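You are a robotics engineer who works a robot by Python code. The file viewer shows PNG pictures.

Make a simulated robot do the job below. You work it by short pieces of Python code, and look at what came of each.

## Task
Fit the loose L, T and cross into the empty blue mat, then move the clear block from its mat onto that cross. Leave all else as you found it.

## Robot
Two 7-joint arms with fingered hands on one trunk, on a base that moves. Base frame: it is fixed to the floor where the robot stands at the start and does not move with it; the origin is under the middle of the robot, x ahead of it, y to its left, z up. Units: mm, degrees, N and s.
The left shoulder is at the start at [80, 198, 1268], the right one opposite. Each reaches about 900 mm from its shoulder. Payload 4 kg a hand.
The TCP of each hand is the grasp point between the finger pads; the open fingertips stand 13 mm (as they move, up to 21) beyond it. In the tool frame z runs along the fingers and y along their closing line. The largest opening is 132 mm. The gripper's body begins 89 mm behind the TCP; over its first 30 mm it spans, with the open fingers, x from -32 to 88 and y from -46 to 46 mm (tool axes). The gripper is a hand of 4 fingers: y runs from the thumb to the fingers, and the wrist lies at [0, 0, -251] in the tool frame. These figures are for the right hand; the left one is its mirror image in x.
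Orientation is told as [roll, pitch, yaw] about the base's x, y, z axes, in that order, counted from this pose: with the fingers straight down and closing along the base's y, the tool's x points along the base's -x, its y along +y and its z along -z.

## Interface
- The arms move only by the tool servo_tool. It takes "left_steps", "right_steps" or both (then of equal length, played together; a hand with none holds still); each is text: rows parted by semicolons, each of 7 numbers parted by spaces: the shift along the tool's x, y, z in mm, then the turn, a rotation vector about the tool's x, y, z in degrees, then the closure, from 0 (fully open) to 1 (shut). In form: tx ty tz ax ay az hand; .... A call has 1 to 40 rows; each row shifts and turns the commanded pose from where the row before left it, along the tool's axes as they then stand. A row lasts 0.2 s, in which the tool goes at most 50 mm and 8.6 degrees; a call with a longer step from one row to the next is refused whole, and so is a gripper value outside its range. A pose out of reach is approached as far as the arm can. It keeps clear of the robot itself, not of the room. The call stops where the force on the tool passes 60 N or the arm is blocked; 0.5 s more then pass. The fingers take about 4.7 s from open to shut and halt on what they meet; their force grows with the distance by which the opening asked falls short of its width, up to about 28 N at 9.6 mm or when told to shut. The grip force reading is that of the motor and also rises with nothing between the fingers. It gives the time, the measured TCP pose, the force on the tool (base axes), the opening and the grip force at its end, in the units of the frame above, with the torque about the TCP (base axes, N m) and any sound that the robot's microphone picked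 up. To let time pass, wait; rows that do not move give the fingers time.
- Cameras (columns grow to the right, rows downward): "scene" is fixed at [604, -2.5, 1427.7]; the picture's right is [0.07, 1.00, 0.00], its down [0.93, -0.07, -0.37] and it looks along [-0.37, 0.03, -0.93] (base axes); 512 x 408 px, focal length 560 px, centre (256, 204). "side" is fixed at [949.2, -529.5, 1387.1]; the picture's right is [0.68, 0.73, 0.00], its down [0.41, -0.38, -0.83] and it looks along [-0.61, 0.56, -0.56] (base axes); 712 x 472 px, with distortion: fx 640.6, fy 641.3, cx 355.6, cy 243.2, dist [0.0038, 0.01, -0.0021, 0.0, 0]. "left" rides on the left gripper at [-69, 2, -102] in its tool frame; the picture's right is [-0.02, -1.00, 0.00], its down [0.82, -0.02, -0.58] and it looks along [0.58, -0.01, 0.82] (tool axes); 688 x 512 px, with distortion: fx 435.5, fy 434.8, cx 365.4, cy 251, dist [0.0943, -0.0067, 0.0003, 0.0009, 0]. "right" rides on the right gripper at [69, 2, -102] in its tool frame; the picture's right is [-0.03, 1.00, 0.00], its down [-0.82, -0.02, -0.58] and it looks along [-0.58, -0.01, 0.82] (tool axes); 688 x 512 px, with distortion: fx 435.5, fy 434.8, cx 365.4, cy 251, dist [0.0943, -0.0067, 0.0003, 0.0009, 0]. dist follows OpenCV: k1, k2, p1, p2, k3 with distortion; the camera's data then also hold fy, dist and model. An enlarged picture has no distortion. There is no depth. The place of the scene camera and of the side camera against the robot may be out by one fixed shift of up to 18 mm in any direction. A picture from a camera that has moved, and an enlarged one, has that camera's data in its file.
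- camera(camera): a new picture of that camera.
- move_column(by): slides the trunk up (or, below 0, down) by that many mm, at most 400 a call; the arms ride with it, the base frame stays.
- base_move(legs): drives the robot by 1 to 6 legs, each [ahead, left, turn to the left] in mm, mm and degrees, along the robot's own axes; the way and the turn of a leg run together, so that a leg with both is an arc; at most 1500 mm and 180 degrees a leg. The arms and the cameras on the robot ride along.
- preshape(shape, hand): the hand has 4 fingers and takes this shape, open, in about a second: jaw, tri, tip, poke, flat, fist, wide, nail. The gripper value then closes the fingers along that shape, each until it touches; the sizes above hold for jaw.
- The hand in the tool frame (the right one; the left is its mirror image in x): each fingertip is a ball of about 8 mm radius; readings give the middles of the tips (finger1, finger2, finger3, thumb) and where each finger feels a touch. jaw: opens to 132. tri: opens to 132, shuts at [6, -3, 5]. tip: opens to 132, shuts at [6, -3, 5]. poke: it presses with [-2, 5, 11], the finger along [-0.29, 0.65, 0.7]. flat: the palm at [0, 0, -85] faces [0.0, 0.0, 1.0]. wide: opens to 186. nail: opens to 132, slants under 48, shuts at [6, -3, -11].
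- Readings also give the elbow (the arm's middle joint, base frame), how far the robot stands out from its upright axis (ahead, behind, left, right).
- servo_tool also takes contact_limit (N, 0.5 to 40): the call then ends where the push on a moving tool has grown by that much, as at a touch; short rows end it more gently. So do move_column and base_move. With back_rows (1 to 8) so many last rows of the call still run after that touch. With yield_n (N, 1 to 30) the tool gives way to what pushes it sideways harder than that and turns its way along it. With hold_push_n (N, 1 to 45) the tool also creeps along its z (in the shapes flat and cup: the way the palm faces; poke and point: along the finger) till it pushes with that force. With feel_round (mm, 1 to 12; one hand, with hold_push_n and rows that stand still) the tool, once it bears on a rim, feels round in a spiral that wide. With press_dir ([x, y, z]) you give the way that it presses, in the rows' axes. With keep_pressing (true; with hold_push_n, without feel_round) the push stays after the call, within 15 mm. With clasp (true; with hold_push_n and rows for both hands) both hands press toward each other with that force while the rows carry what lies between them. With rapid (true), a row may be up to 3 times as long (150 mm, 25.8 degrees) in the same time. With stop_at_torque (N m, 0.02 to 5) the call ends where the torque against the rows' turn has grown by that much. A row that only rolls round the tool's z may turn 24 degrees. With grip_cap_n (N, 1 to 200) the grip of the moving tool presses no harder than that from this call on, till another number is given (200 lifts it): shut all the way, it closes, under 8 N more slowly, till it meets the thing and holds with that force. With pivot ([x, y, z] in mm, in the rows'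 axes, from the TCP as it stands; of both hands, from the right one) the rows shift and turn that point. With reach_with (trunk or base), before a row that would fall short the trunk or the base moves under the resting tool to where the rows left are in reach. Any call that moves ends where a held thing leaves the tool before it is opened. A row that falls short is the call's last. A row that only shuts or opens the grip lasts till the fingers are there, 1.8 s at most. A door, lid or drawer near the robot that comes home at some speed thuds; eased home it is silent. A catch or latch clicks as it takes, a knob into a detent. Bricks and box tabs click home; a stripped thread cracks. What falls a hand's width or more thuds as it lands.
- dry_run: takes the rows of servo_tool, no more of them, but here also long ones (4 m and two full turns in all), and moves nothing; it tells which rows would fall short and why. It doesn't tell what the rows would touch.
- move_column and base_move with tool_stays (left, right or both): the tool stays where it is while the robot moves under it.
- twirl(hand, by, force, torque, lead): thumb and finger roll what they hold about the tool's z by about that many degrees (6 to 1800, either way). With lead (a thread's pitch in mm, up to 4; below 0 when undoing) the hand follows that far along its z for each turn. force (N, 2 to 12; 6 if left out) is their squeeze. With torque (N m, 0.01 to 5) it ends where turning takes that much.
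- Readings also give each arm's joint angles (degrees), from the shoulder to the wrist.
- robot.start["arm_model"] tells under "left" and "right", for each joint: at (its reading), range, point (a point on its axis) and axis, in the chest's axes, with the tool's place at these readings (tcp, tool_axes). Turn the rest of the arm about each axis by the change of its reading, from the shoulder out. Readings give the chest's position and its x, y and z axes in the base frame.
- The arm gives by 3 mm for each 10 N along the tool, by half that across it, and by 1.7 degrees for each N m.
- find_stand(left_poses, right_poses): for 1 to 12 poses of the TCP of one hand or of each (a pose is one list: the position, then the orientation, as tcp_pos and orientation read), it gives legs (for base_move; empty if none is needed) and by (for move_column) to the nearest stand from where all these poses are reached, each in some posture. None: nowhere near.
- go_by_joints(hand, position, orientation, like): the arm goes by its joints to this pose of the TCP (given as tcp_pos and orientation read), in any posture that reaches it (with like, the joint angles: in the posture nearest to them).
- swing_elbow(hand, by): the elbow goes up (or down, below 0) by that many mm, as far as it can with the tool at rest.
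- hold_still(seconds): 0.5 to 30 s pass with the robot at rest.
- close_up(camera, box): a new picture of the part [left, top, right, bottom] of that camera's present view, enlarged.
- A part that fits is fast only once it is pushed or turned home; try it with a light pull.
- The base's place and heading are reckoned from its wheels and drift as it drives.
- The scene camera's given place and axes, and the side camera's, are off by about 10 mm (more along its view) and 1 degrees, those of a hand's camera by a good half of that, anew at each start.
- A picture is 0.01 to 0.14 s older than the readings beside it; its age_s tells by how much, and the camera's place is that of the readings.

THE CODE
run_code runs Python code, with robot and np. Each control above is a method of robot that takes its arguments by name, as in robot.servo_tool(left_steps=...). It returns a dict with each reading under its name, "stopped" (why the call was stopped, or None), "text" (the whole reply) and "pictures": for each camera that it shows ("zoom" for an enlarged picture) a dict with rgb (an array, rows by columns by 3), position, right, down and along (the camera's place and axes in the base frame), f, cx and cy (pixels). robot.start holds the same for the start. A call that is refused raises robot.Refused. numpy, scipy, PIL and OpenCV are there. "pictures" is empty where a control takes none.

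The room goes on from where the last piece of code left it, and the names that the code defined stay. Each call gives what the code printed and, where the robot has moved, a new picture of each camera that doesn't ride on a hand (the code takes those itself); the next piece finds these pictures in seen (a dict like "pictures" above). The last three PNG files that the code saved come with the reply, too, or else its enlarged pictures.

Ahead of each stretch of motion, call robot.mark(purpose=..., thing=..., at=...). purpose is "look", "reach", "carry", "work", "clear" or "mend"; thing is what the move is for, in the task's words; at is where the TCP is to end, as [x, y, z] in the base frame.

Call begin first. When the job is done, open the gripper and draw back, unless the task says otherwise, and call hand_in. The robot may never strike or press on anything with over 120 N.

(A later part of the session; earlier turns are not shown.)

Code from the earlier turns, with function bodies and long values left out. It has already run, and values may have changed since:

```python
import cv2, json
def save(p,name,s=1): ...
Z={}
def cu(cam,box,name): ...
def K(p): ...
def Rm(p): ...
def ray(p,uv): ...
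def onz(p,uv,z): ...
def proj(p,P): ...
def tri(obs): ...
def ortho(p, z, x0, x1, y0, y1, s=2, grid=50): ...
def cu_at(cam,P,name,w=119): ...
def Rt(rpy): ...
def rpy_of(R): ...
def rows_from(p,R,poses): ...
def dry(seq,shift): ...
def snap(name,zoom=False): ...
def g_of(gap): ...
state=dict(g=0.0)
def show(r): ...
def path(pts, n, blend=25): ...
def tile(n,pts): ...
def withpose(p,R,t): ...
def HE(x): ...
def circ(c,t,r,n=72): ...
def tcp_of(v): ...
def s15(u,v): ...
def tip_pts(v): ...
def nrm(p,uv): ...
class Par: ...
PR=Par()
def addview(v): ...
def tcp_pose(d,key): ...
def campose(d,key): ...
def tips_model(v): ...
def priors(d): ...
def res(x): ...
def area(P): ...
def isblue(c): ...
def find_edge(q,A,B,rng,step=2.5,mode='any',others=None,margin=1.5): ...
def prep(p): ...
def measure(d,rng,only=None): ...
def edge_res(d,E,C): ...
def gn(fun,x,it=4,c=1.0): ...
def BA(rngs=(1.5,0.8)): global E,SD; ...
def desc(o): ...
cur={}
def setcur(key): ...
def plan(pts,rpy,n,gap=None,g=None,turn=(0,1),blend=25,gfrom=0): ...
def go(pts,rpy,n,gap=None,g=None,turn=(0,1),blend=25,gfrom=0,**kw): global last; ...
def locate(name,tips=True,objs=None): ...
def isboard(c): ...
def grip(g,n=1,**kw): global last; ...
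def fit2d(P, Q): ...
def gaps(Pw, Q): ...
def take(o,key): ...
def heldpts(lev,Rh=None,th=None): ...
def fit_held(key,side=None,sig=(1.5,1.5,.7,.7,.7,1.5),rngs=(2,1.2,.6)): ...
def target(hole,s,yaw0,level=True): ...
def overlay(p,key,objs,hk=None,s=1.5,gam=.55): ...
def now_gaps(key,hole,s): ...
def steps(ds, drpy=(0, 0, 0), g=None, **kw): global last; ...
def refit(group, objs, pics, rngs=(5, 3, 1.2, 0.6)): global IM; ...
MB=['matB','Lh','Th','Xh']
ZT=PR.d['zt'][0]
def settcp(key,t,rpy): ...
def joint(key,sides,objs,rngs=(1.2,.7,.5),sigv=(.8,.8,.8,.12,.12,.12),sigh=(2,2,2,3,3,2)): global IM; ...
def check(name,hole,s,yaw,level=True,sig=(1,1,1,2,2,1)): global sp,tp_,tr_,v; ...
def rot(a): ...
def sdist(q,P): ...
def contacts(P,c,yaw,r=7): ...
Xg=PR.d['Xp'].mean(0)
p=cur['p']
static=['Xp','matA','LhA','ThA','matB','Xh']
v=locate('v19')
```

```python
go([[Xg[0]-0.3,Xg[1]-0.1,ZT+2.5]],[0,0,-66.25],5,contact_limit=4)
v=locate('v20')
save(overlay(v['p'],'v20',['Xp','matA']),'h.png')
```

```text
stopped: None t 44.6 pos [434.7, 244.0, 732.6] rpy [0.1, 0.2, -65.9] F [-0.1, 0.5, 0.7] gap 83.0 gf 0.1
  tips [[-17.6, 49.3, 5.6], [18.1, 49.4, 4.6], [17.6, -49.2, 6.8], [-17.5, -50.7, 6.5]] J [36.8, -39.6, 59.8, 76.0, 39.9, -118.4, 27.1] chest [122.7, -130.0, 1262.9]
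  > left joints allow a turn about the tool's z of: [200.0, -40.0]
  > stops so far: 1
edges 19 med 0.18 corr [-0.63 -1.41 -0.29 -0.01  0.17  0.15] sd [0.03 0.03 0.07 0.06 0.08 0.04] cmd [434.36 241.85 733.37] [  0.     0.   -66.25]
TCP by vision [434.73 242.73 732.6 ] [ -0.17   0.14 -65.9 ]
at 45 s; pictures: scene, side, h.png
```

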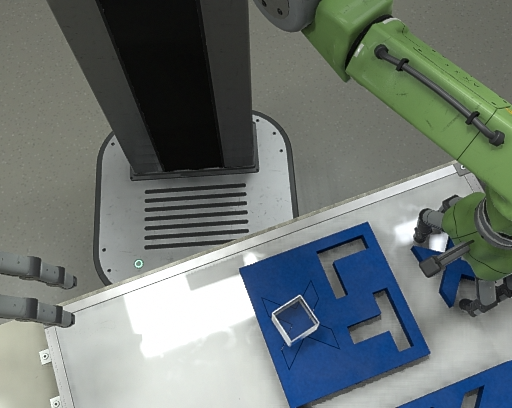

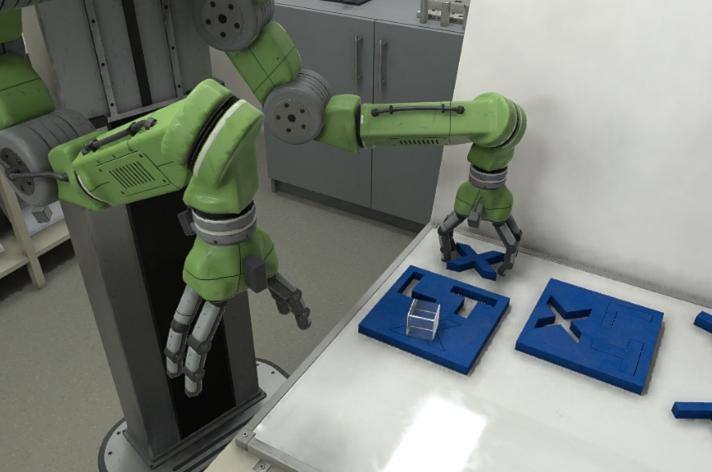

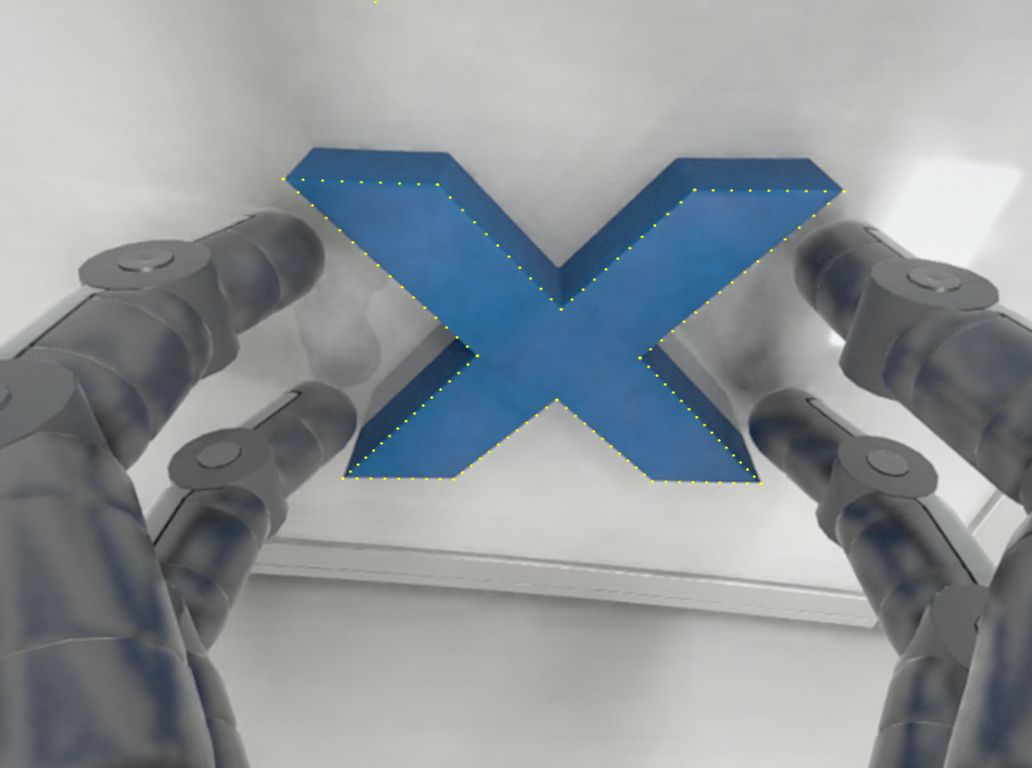

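```python
grip(1.0,1,grip_cap_n=10)
static.remove('Xp')
v=snap('v21',True); addview(v); v['tr']=None
R,t=tcp_pose(PR.d,'v20'); settcp('v21',t,rpy_of(R))
take('Xp','v21'); sp=cu_at('side',(*Xg,735),'tmp'); fit_held('v21',sp,sig=(2,2,1,1,1,2),rngs=(3.5,2,1.2,.6))
tp_,tr_=target('Xh',10,17)
save(overlay(v['p'],'v21',[],'v21'),'h.png'); save(overlay(sp,'side',[],'v21'),'s.png')
```

```text
stopped: None t 46.0 pos [434.2, 244.1, 732.2] rpy [0.1, 0.2, -65.9] F [0.2, 0.0, 0.6] gap 64.4 gf 9.9
  tips [[-18.3, 38.3, 4.5], [18.0, 37.7, 4.8], [17.6, -40.0, 4.6], [-17.9, -41.6, 4.7]] J [36.9, -39.6, 59.7, 76.1, 39.8, -118.3, 26.9] chest [122.6, -130.1, 1262.9]
  > left_mean force: [-0.08, 0.1, 0.2]
  > left_touch: [[-22.3, 33.7, 5.3], [21.6, 34.6, 4.4], [21.9, -35.7, 5.6], [-21.9, -38.0, 5.0]]
  > left joints allow a turn about the tool's z of: [200.0, -40.0]
  > stops so far: 1
TCP by vision [434.73 242.73 732.6 ] [ -0.17   0.14 -65.9 ]
held: edges 35 med 0.51 change [ 2.27 -1.1  -0.89  0.05  0.39  0.4 ] sd [0.03 0.02 0.05 0.08 0.05 0.04] t [ 1.58 -1.48  0.84] up [ -0.25  -0.12 -57.3 ]
target (bottom at mat top) [628.78 214.48 748.12  -0.12  -0.25  17.39   0.81] min play 0.59
at 46 s; pictures: scene, side, h.png, s.png
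```

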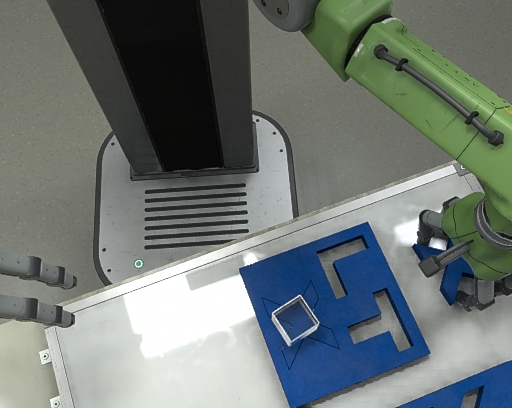

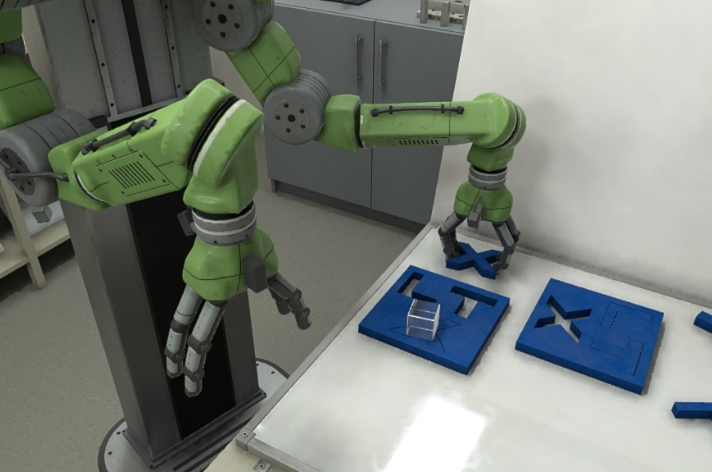

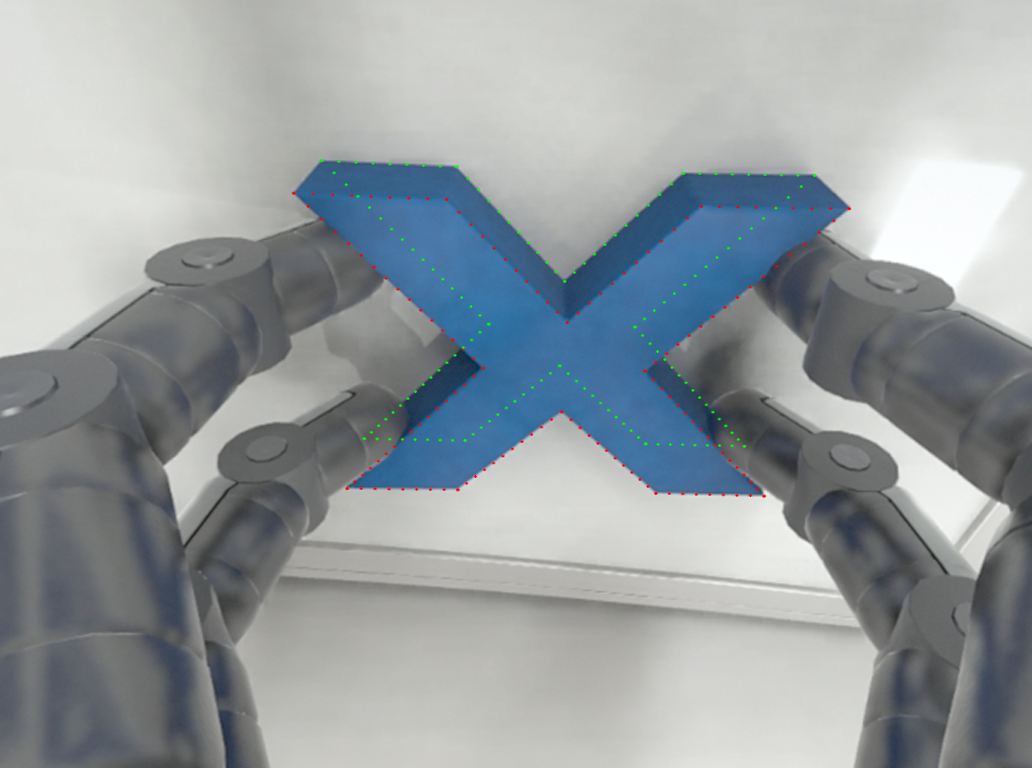

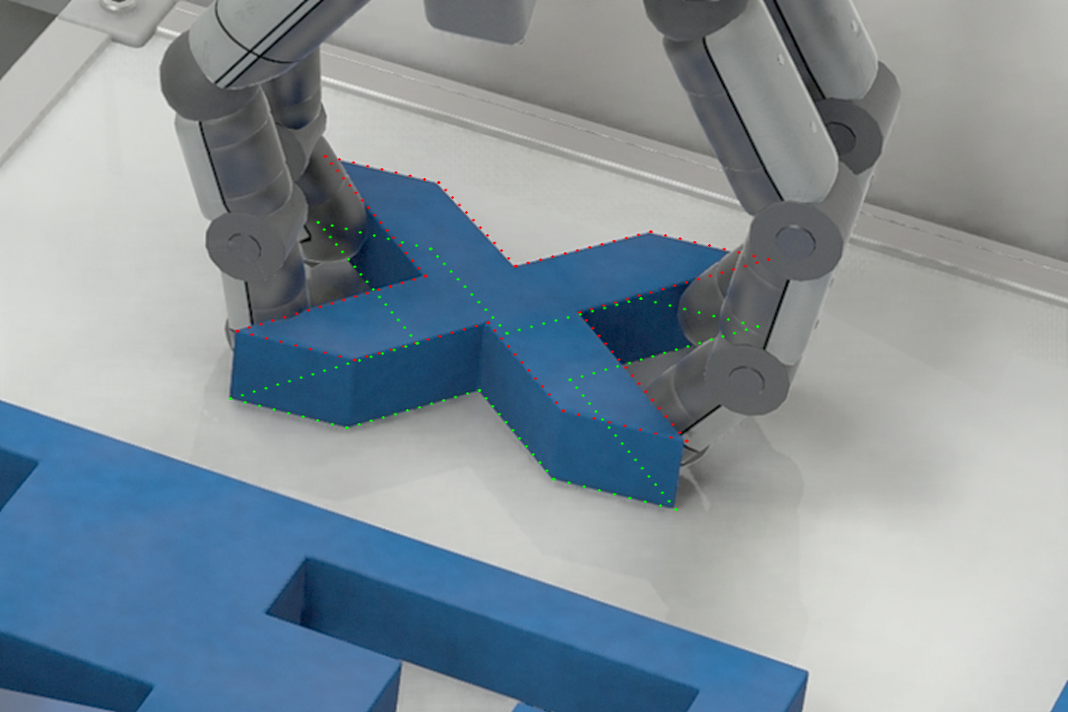

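```python
robot.mark(purpose='carry',thing='loose cross',at=list(tp_-[0,0,1.5]))
p=cur['p']; T=tp_+[0,0,6.5]
go([[p[0]+2,p[1]-1,772],[T[0],T[1],772],T],[0,0,tr_[2]],17,turn=(.18,.92),blend=18)
check('v22','Xh',10,17,sig=(2,2,2,3,3,2))
```

```text
stopped: None t 49.7 pos [629.4, 214.9, 756.3] rpy [-0.1, -0.5, 17.3] F [-0.3, -0.4, -0.2] gap 64.4 gf 9.6
  tips [[-18.3, 38.3, 4.5], [18.0, 37.7, 4.8], [17.6, -40.0, 4.6], [-17.9, -41.6, 4.7]] J [19.0, -6.0, 62.9, 34.7, 36.2, -111.0, 124.2] chest [124.0, -130.1, 1264.1]
  > left_touch: [[-21.7, 34.0, 5.5], [22.1, 33.6, 5.3], [22.2, -36.0, 5.0], [-21.9, -37.4, 4.8]]
  > left joints allow a turn about the tool's z of: [300.0, -50.0]
  > stops so far: 1
edges 19 med 0.23 corr [ 0.34 -1.17  0.57 -0.02  0.05  0.02] sd [0.06 0.06 0.06 0.05 0.04 0.02] cmd [628.78 214.48 754.62] [ 0.    0.   17.39]
TCP by vision [629.6  214.06 756.26] [-0.24 -0.55 17.29]
joint edges 6 29 med 0.26 x [-0.24 -1.   -0.24  0.01  0.29  0.19 -0.5   0.17 -0.8  -0.04 -0.4   0.05] held t [ 1.09 -1.31  0.04] up [  0.15  -0.17 -57.3 ]
TCP by vision [629.02 214.24 755.45] [-0.14 -0.32 17.45]
target (bottom at mat top) [628.36 214.17 747.31  -0.17   0.15  17.45   0.81] min play 0.59
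play now
 [[ 0.45  1.2  -0.18  0.33  0.41 -0.08  1.2   0.05  1.59  1.47  1.32  1.57]
 [ 0.56  1.25 -0.05  0.31  0.43  0.12  1.24  0.11  1.57  1.48  1.28  1.77]] 
bottom over mat [7.89 8.14 8.43 8.42 8.22 8.39 8.38 8.12 7.83 7.85 8.05 7.88]
at 50 s; pictures: scene, side, h.png, s.png
```

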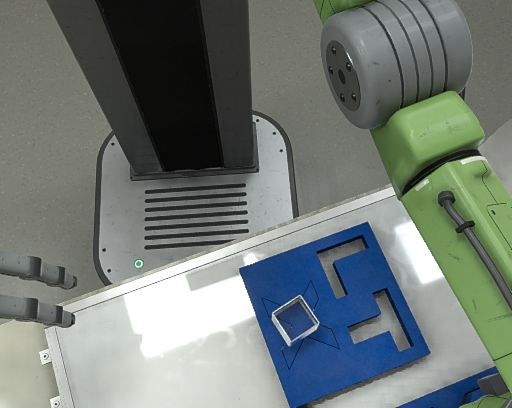

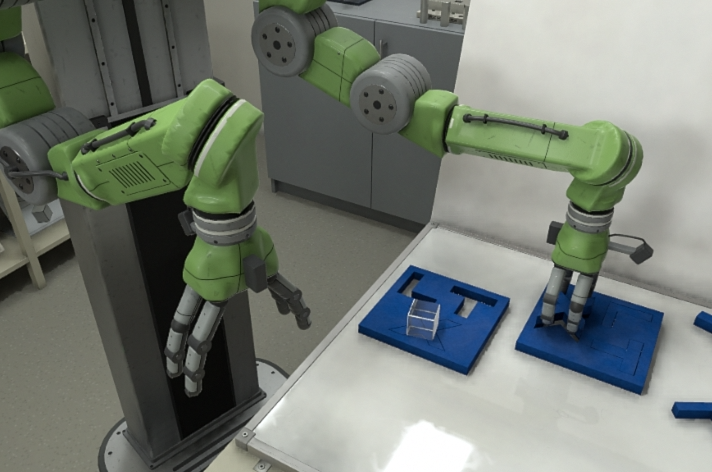

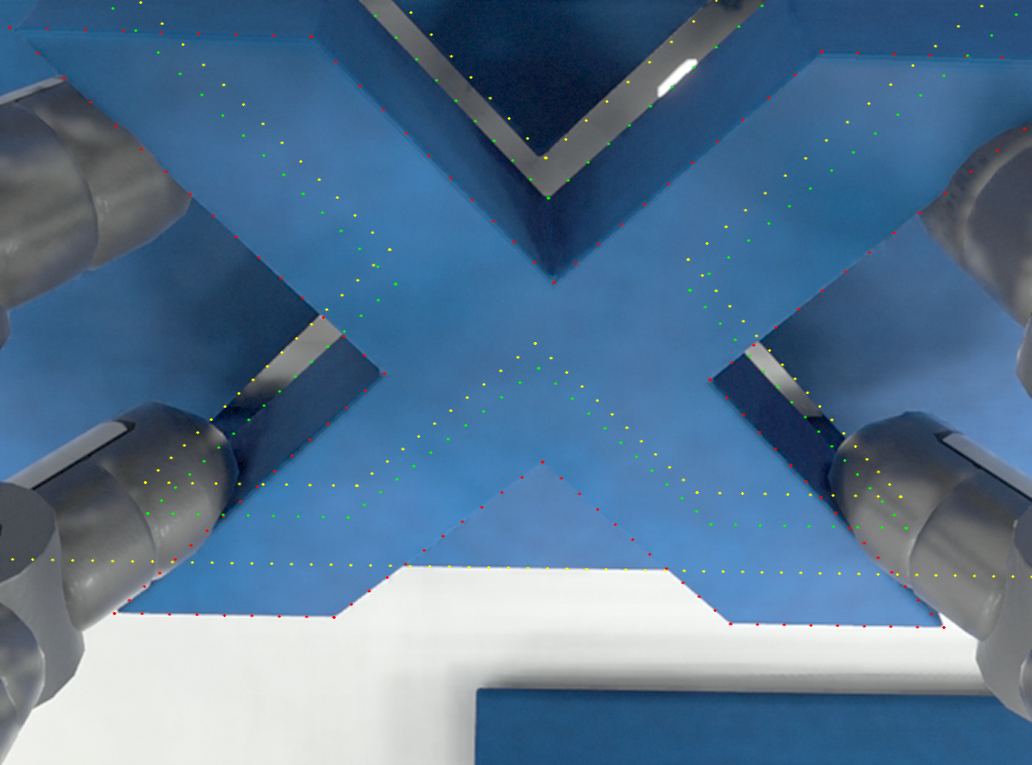

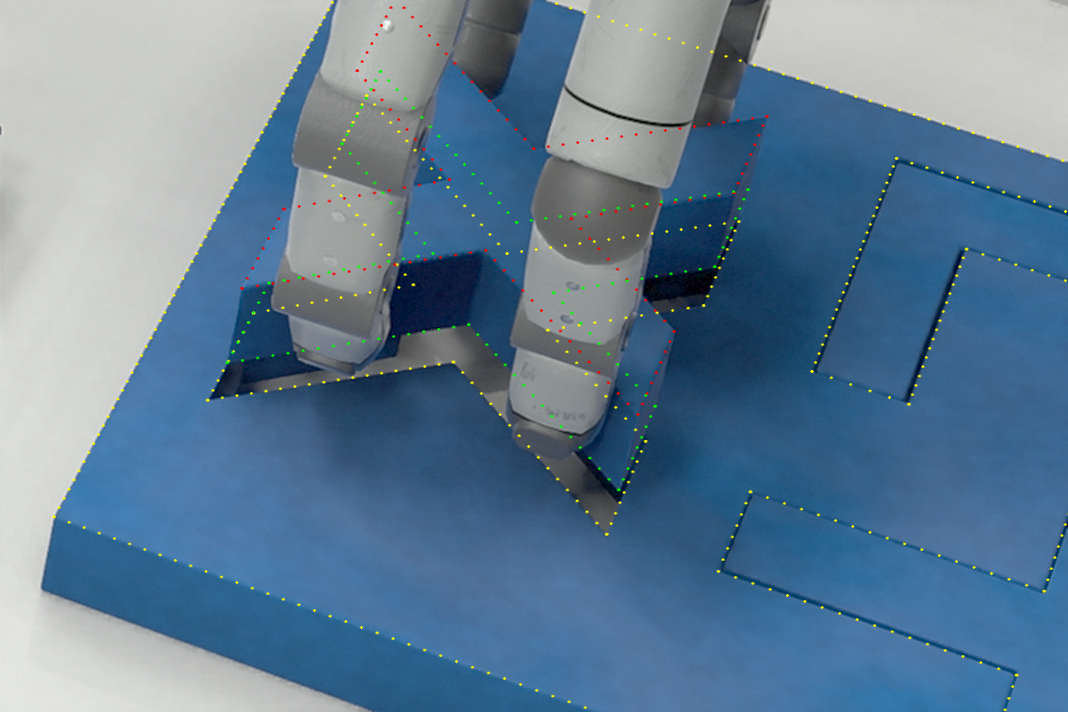

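```python
go([tp_+[0.1,0,1.9]],[-0.15,-0.15,17.45],3)
check('v23','Xh',10,17,sig=(.5,.5,.5,.5,.5,.3))
```

```text
stopped: None t 50.4 pos [629.3, 214.0, 750.2] rpy [-0.2, -0.4, 17.1] F [-0.4, -0.6, -0.5] gap 64.4 gf 9.6
  tips [[-18.3, 38.3, 4.5], [18.0, 37.7, 4.8], [17.6, -40.0, 4.6], [-17.9, -41.6, 4.7]] J [19.0, -5.8, 61.9, 34.6, 35.7, -109.9, 123.5] chest [124.1, -130.1, 1264.1]
  > left_touch: [[-21.7, 34.2, 5.3], [22.1, 34.2, 4.2], [21.6, -36.1, 5.3], [-21.3, -37.2, 6.0]]
  > left joints allow a turn about the tool's z of: [300.0, -50.0]
  > stops so far: 1
edges 13 med 0.25 corr [ 0.4  -0.13  0.22  0.08  0.02 -0.04] sd [0.12 0.14 0.15 0.07 0.06 0.06] cmd [628.46 214.17 749.21] [-0.15 -0.15 17.45]
TCP by vision [629.17 213.97 749.85] [-0.16 -0.57 17.13]
joint edges 6 29 med 0.27 x [-0.37 -0.14 -0.38  0.12  0.    0.08  0.    0.01 -0.    0.02  0.01 -0.05] held t [ 1.09 -1.3   0.04] up [  0.14  -0.15 -57.3 ]
TCP by vision [628.4  213.97 749.25] [-0.13 -0.59 17.26]
target (bottom at mat top) [628.37 214.16 747.3   -0.14   0.14  17.39   0.81] min play 0.59
play now
 [[0.77 0.89 0.31 0.59 0.89 0.57 0.62 0.42 0.89 1.02 0.87 1.03]
 [0.99 1.05 0.5  0.65 0.99 0.82 0.77 0.6  0.92 1.09 0.91 1.29]] 
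bottom over mat [1.54 1.94 2.37 2.36 2.07 2.35 2.33 1.93 1.5  1.51 1.8  1.53]
at 50 s; pictures: scene, side, h.png, s.png
```

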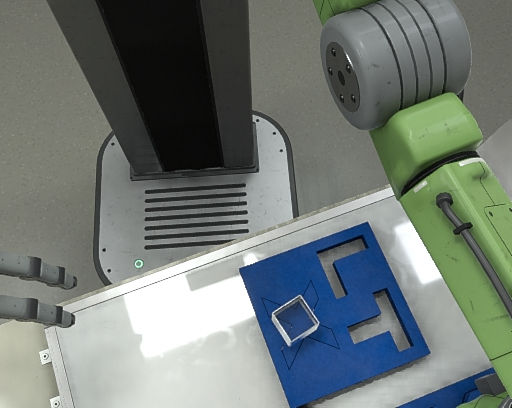

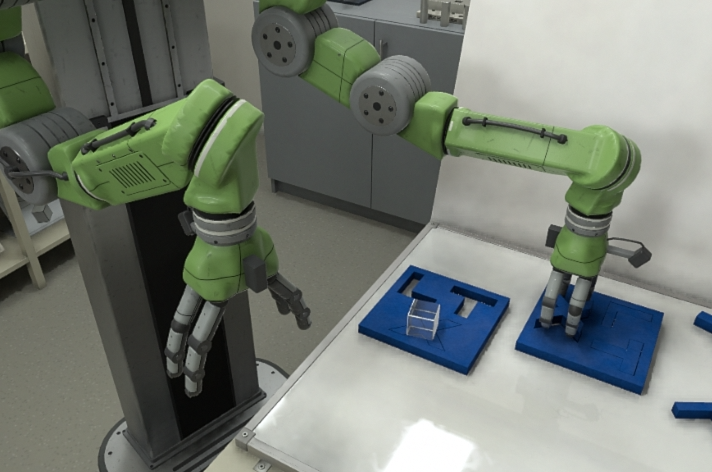

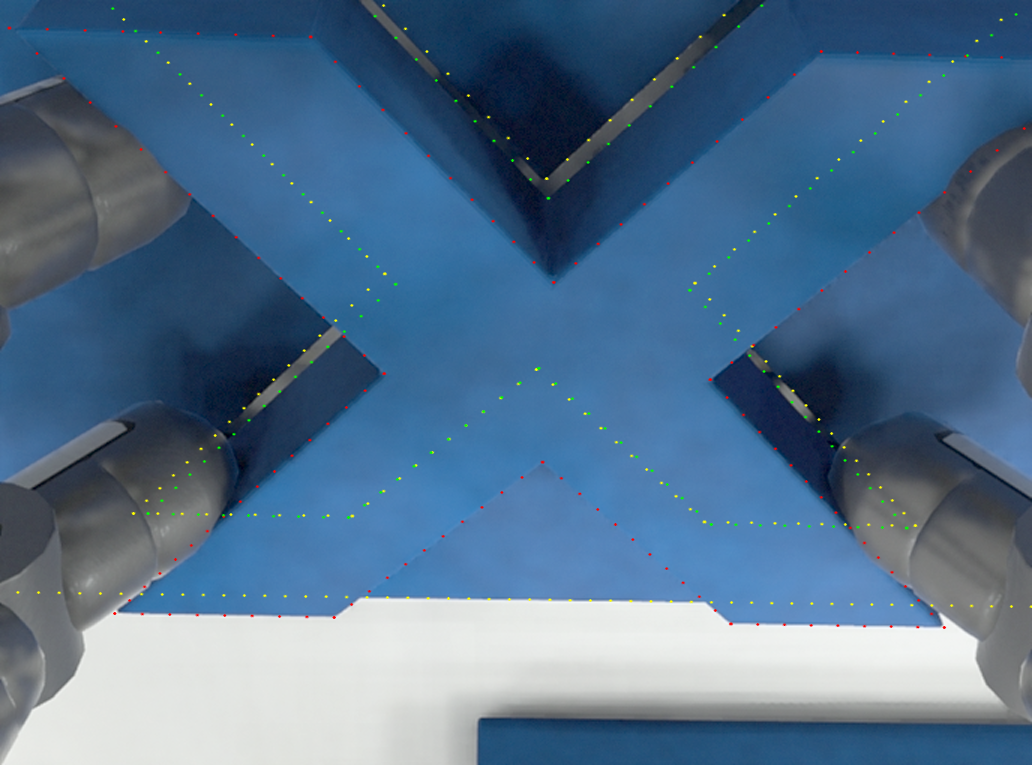

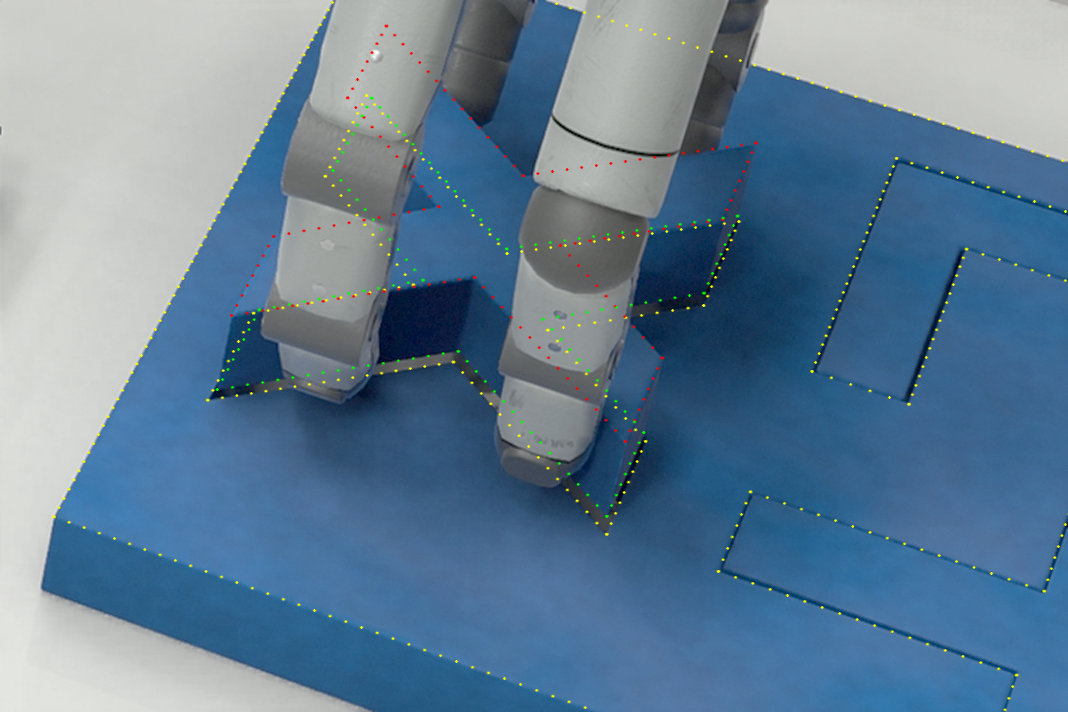

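```python
steps([[-0.15,0.1,-1.0],[0,0,-1.1],[0,0,-1.1]],contact_limit=3)
check('v24','Xh',10,17,sig=(.5,.5,.5,.7,.7,.3))
```

```text
stopped: None t 51.2 pos [628.1, 214.2, 747.9] rpy [-0.2, -0.2, 17.3] F [-0.7, -0.1, -0.1] gap 64.4 gf 10.4
  tips [[-18.3, 38.3, 4.5], [18.0, 37.7, 4.8], [17.6, -40.0, 4.6], [-17.9, -41.6, 4.7]] J [19.0, -5.3, 61.3, 34.2, 35.4, -109.5, 123.4] chest [124.3, -130.1, 1264.1]
  > left_touch: [[-21.3, 33.8, 4.9], [22.1, 33.9, 5.7], [22.0, -36.0, 4.7], [-22.2, -37.4, 5.2]]
  > left joints allow a turn about the tool's z of: [300.0, -50.0]
  > stops so far: 1
edges 17 med 0.31 corr [ 0.16  0.4  -0.17  0.14  0.05 -0.06] sd [0.04 0.05 0.09 0.05 0.05 0.02] cmd [628.25 214.07 746.05] [-0.13 -0.59 17.26]
TCP by vision [628.76 214.2  746.37] [-0.07 -0.22 17.18]
joint edges 4 23 med 0.28 x [-0.57  0.71 -0.76  0.04  0.08  0.09 -0.22 -0.02 -0.3  -0.   -0.13  0.  ] held t [ 0.87 -1.33 -0.26] up [  0.27  -0.15 -57.3 ]
TCP by vision [628.02 214.51 745.78] [-0.16 -0.16 17.33]
target (bottom at mat top) [628.15 214.12 747.    -0.15   0.27  17.39   0.81] min play 0.59
play now
 [[0.44 0.38 0.43 1.13 0.48 0.61 1.09 0.9  0.87 0.58 1.24 0.93]
 [0.61 0.48 0.59 1.15 0.54 0.84 1.18 1.02 0.87 0.62 1.24 1.16]] 
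bottom over mat [-1.48 -1.24 -0.99 -0.99 -1.16 -0.99 -0.99 -1.23 -1.47 -1.48 -1.31 -1.48]
at 51 s; pictures: scene, side, h.png, s.png
```

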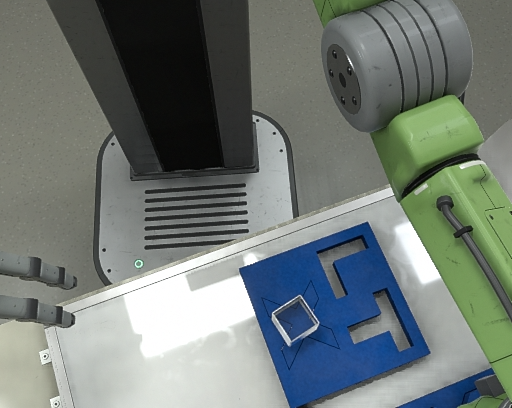

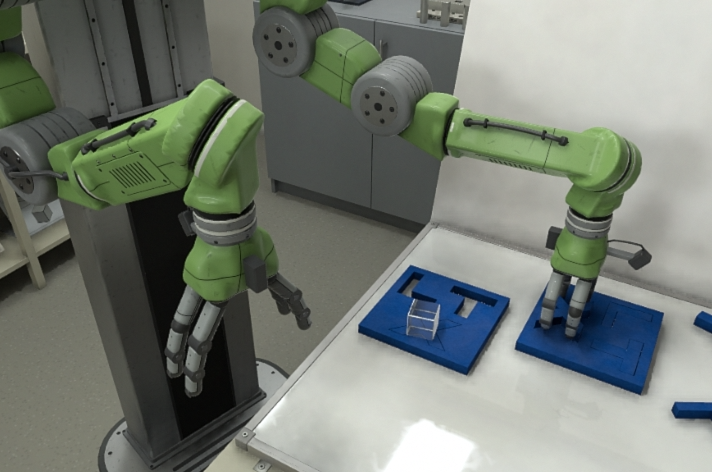

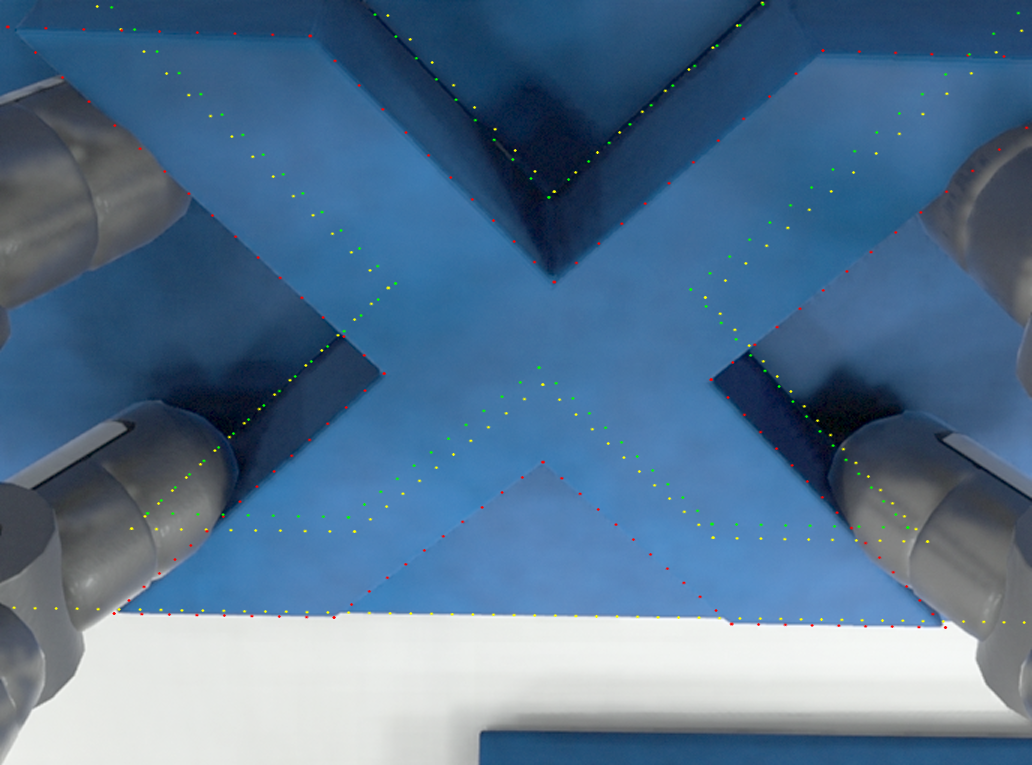

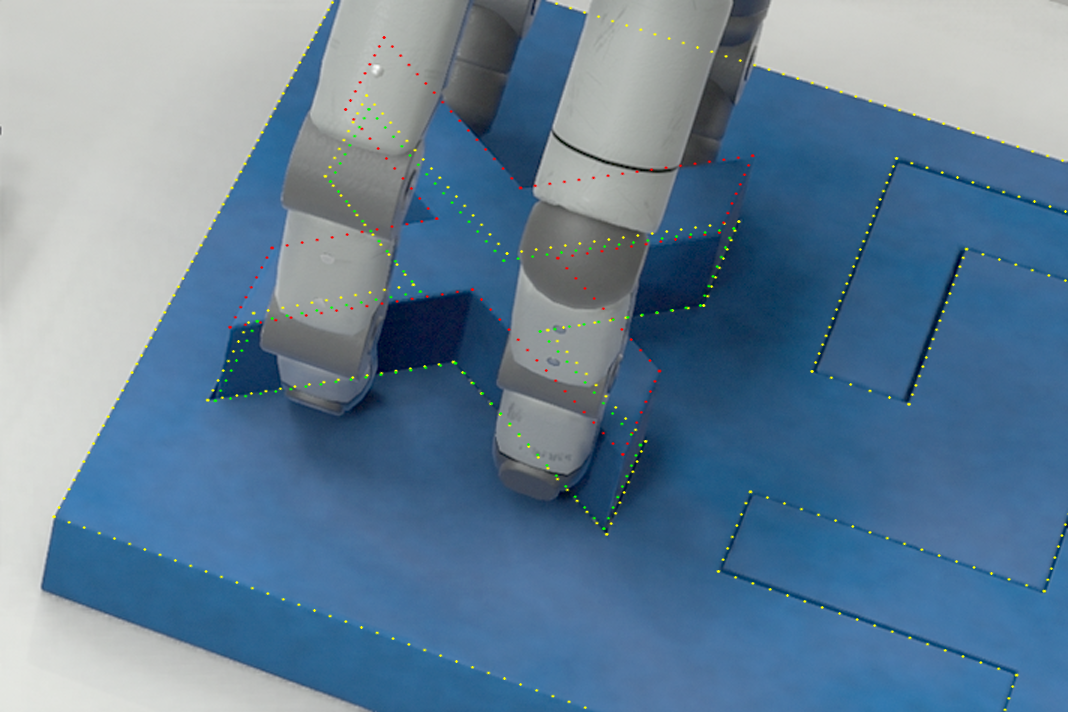

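```python
robot.mark(purpose='clear',thing='loose cross',at=list(cur['p']))
grip(g_of(75),1)
v=snap('v25',True); sp=cu_at('side',(*PR.d['Xh'].mean(0),738),'tmp')
save(overlay(v['p'],'v24',[]),'h.png'); save(overlay(sp,'side',[]),'s.png')
qs=withpose(Z['s0_block'],*campose(PR.d,'side')); qc=withpose(Z['c_B'],*campose(PR.d,'scene'))
B=[]
for a,b in (((282,232),(153,160)),((320,138),(257,94)),((472,169),(326,197)),((438,265),(222,269))):
    X,r=tri([(qs,a),(qc,b)]); B.append(X); print(X,r)
B=np.array(B); e=np.roll(B,-1,0)-B; print(B.mean(0),np.linalg.norm(e,axis=1),np.degrees(np.arctan2(e[:,1],e[:,0])))
print(onz(qs,[(272,353),(428,387)],ZT))
```

```text
stopped: None t 52.3 pos [627.9, 214.2, 748.1] rpy [-0.1, -0.3, 17.3] F [0.1, -0.5, 0.2] gap 74.5 gf 0.0
  tips [[-17.4, 42.3, 4.1], [17.7, 44.4, 5.2], [17.6, -45.1, 4.6], [-17.7, -46.8, 4.9]] J [19.0, -5.3, 61.4, 34.3, 35.4, -109.5, 123.4] chest [124.1, -130.1, 1264.1]
  > left_mean force: [0.09, -0.21, -0.07]
  > left joints allow a turn about the tool's z of: [300.0, -50.0]
  > stops so far: 1
[489.6   6.6 771.4] [0.1 0.1]
[470.8  40.9 770.6] [0.1 0.1]
[504.8  59.3 770.9] [0.3 0.3]
[524.2  24.9 772. ] [0.1 0.1]
[497.35  32.92 771.23] [39.12 38.66 39.51 39.15] [ 118.73   28.42  -60.58 -152.13]
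[[488.59   6.88 730.87]
 [523.39  26.21 730.87]]
at 52 s; pictures: scene, side, h.png, s.png
```

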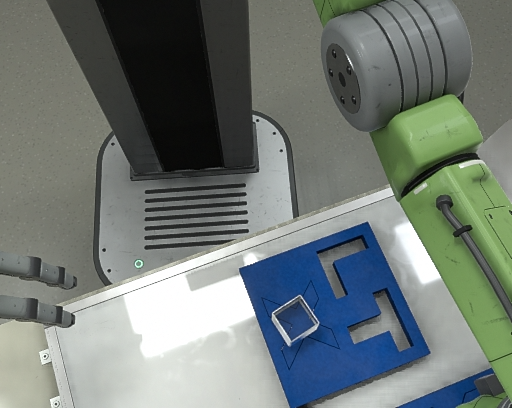

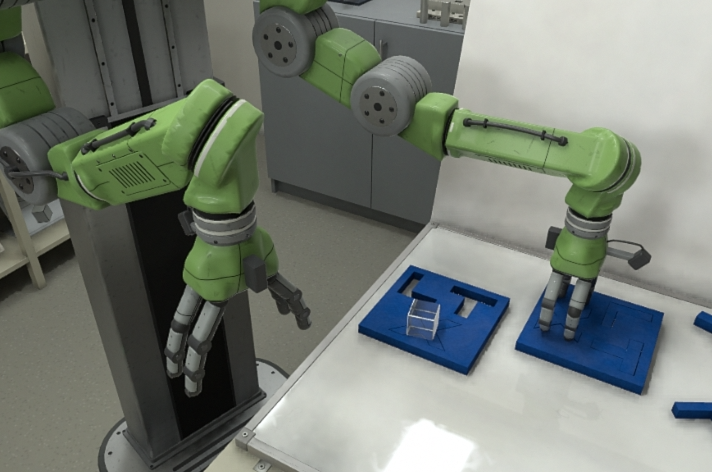

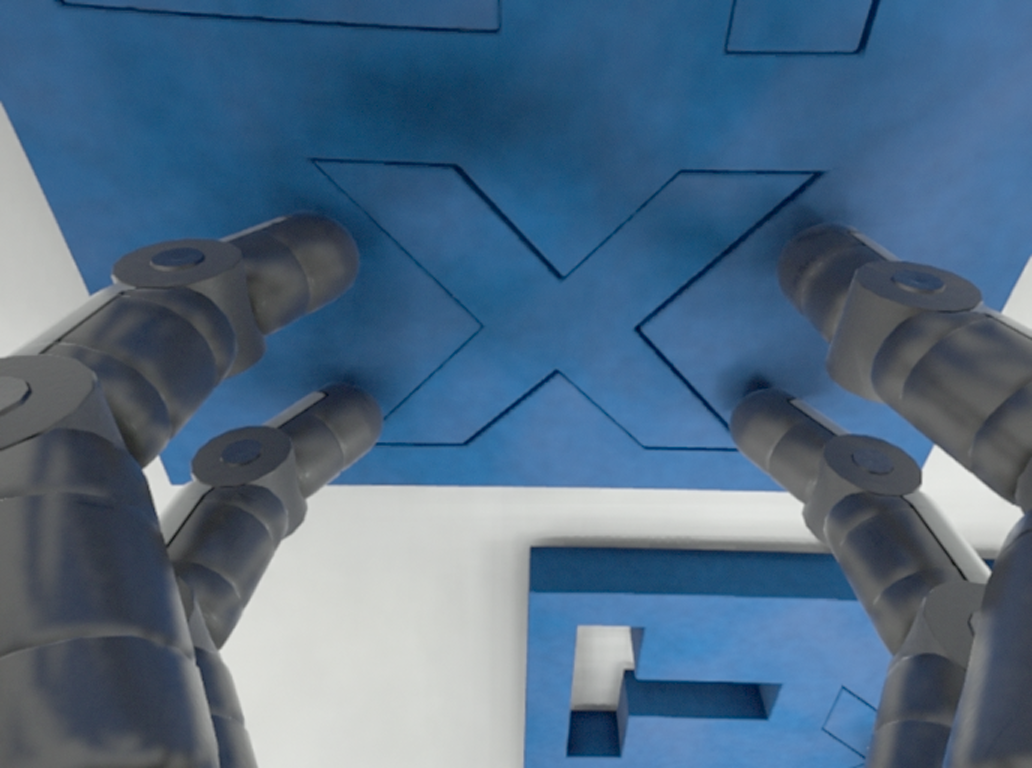

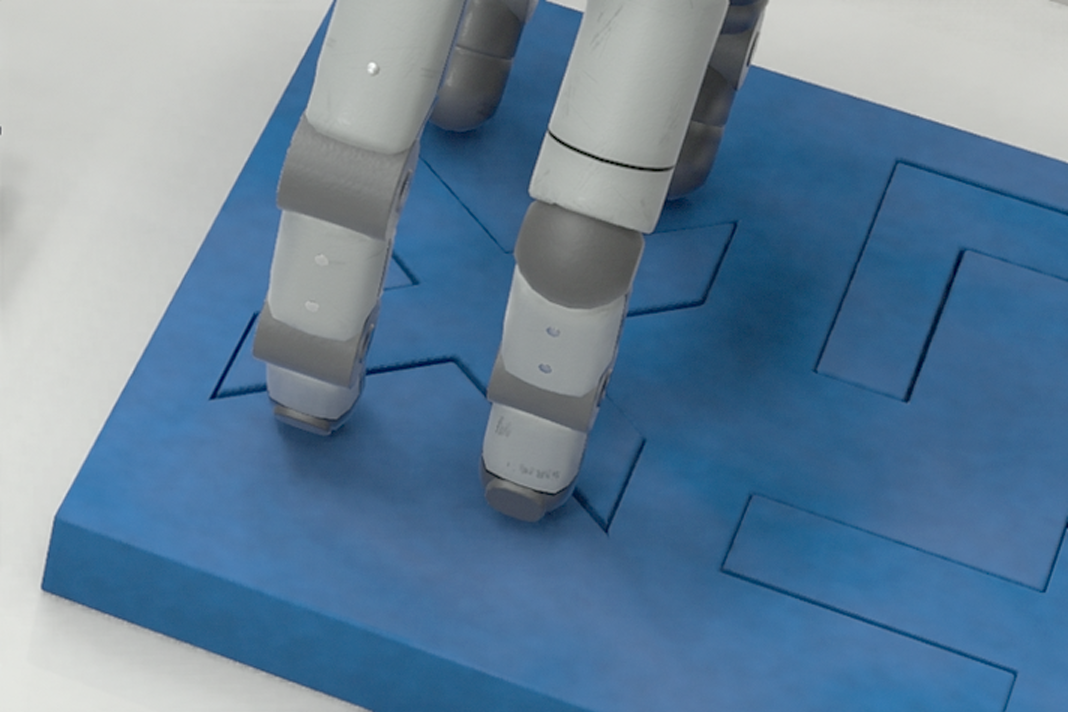

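```python
Bc=np.array([497.2,33.0]); yB=-61.3
cur['p']=np.array([628.3,214.3,746.2]); p=cur['p']
robot.mark(purpose='reach',thing='clear block',at=[*Bc,758])
go([[p[0]-3,p[1]-4,812],[*Bc,815],[*Bc,793]],[0,0,yB],16,gap=60,turn=(.1,.9),gfrom=3,blend=30)
static=['matA','LhA','ThA','matB']
refit(MB,['matB'],[('side',cu_at('side',(660,235,730),'tmp',w=190))],rngs=(2,1,.6))
v=locate('v26',tips=False)
def boxov(p,key,c,yaw,z0,s=1.5,h=20.3):
    im=overlay(p,key,['matA','matB','Xh'],s=s); q=withpose(p,*campose(PR.d,key))
    sq=np.array([[h,h],[h,-h],[-h,-h],[-h,h]])@rot(yaw).T+c
    for zz in (z0,z0+2*h):
        for uv in proj(q,np.c_[sq,np.full(4,zz)]): cv2.circle(im,(int((uv[0]+.5)*s),int((uv[1]+.5)*s)),3,(255,0,0),-1)
    return im
save(boxov(v['p'],'v26',Bc,yB,ZT),'h.png'); save(overlay(Z['tmp'],'side',[]),'s.png')
```

```text
stopped: None t 55.9 pos [496.9, 32.0, 793.9] rpy [0.1, 0.0, -61.4] F [0.4, -0.1, -0.1] gap 60.2 gf 0.1
  tips [[-18.2, 37.5, 4.6], [17.9, 38.4, 5.6], [18.0, -38.1, 5.5], [-18.1, -38.1, 5.1]] J [-6.9, -49.6, 80.6, 68.5, 43.0, -123.5, 78.3] chest [123.0, -130.0, 1265.2]
  > left joints allow a turn about the tool's z of: [280.0, -100.0]
  > stops so far: 1
matB moved [-0.   -0.02 -0.01] edges 5 med 0.05
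edges 22 med 0.21 corr [-0.11 -1.42 -1.16  0.01  0.03 -0.03] sd [0.09 0.06 0.07 0.04 0.04 0.03] cmd [497.2  33.  793. ] [  0.    0.  -61.3]
TCP by vision [496.67  30.86 793.64] [  0.03  -0.06 -61.41]
at 56 s; pictures: scene, side, h.png, s.png
```

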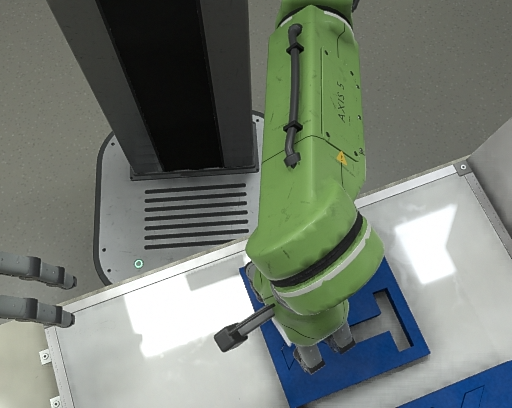

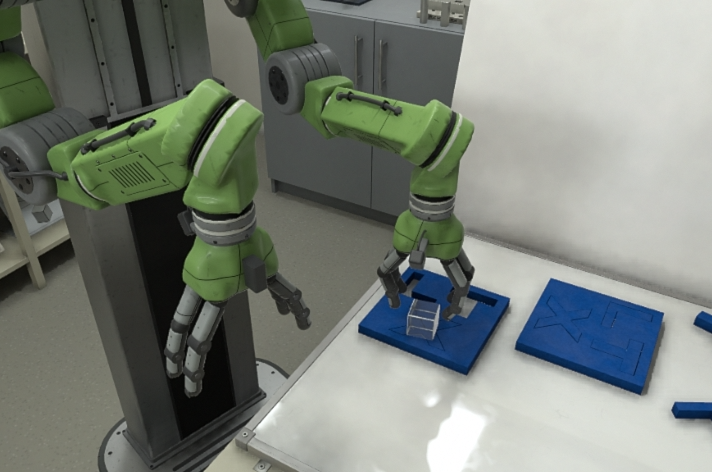

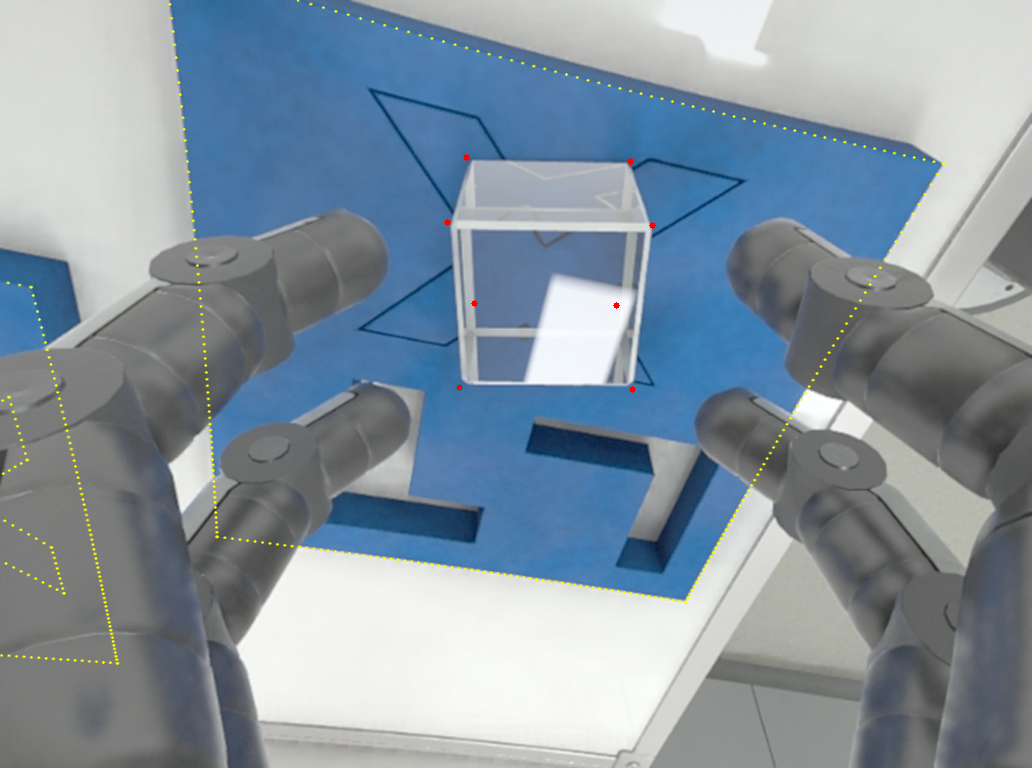

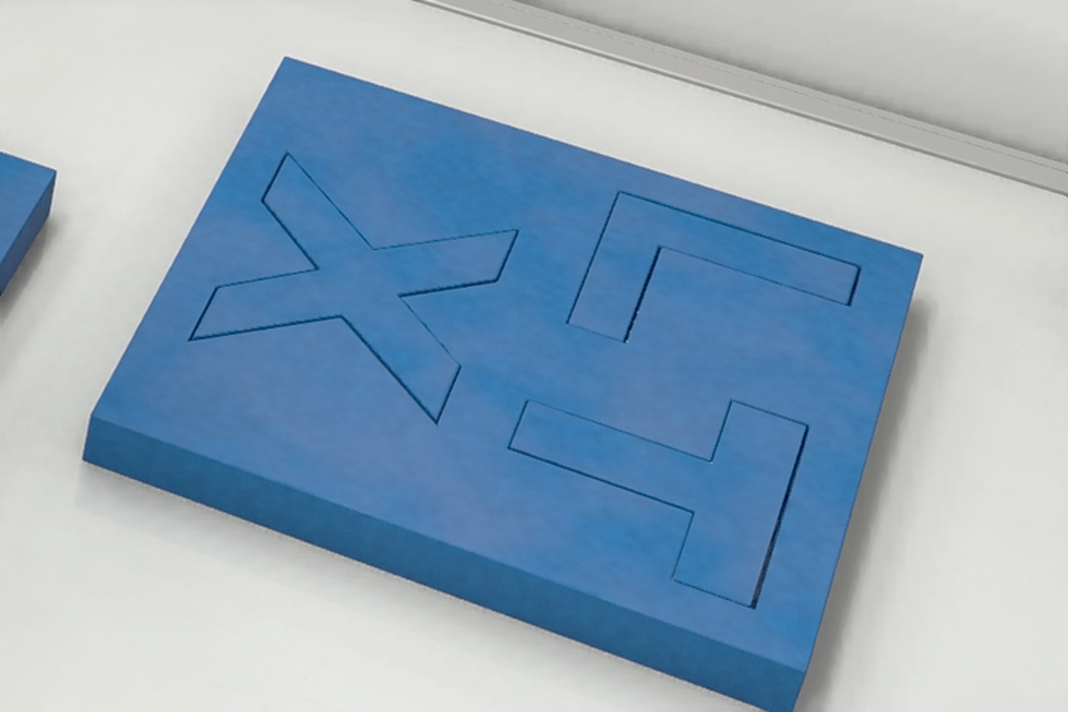

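```python
Bc=np.array([497.0,32.8])
go([[Bc[0]-0.1,Bc[1]-0.8,757.5]],[0,0,yB],7,contact_limit=5)
v=locate('v27',tips=False)
R,t=tcp_pose(PR.d,'v27'); print('block in tool',(np.r_[Bc,ZT+20]-t)@R)
save(boxov(v['p'],'v27',Bc,yB,ZT,h=20),'h.png')
```

```text
stopped: None t 57.9 pos [496.8, 34.6, 757.1] rpy [0.1, -0.1, -61.4] F [-0.9, -0.1, 0.1] gap 60.2 gf 0.0
  tips [[-18.2, 37.5, 4.6], [17.9, 38.4, 5.6], [18.0, -38.1, 5.5], [-18.1, -38.1, 5.1]] J [-6.5, -46.4, 74.6, 66.8, 39.0, -116.5, 74.0] chest [122.8, -130.1, 1265.2]
  > left joints allow a turn about the tool's z of: [260.0, -100.0]
  > stops so far: 1
edges 20 med 0.15 corr [-0.06 -0.3   0.16  0.09  0.07  0.08] sd [0.07 0.04 0.08 0.04 0.04 0.03] cmd [496.9  32.  757.5] [  0.    0.  -61.3]
TCP by vision [496.76  32.44 756.41] [ -0.07  -0.09 -61.36]
block in tool [0.21 0.39 5.54]
at 58 s; pictures: scene, side, h.png
```

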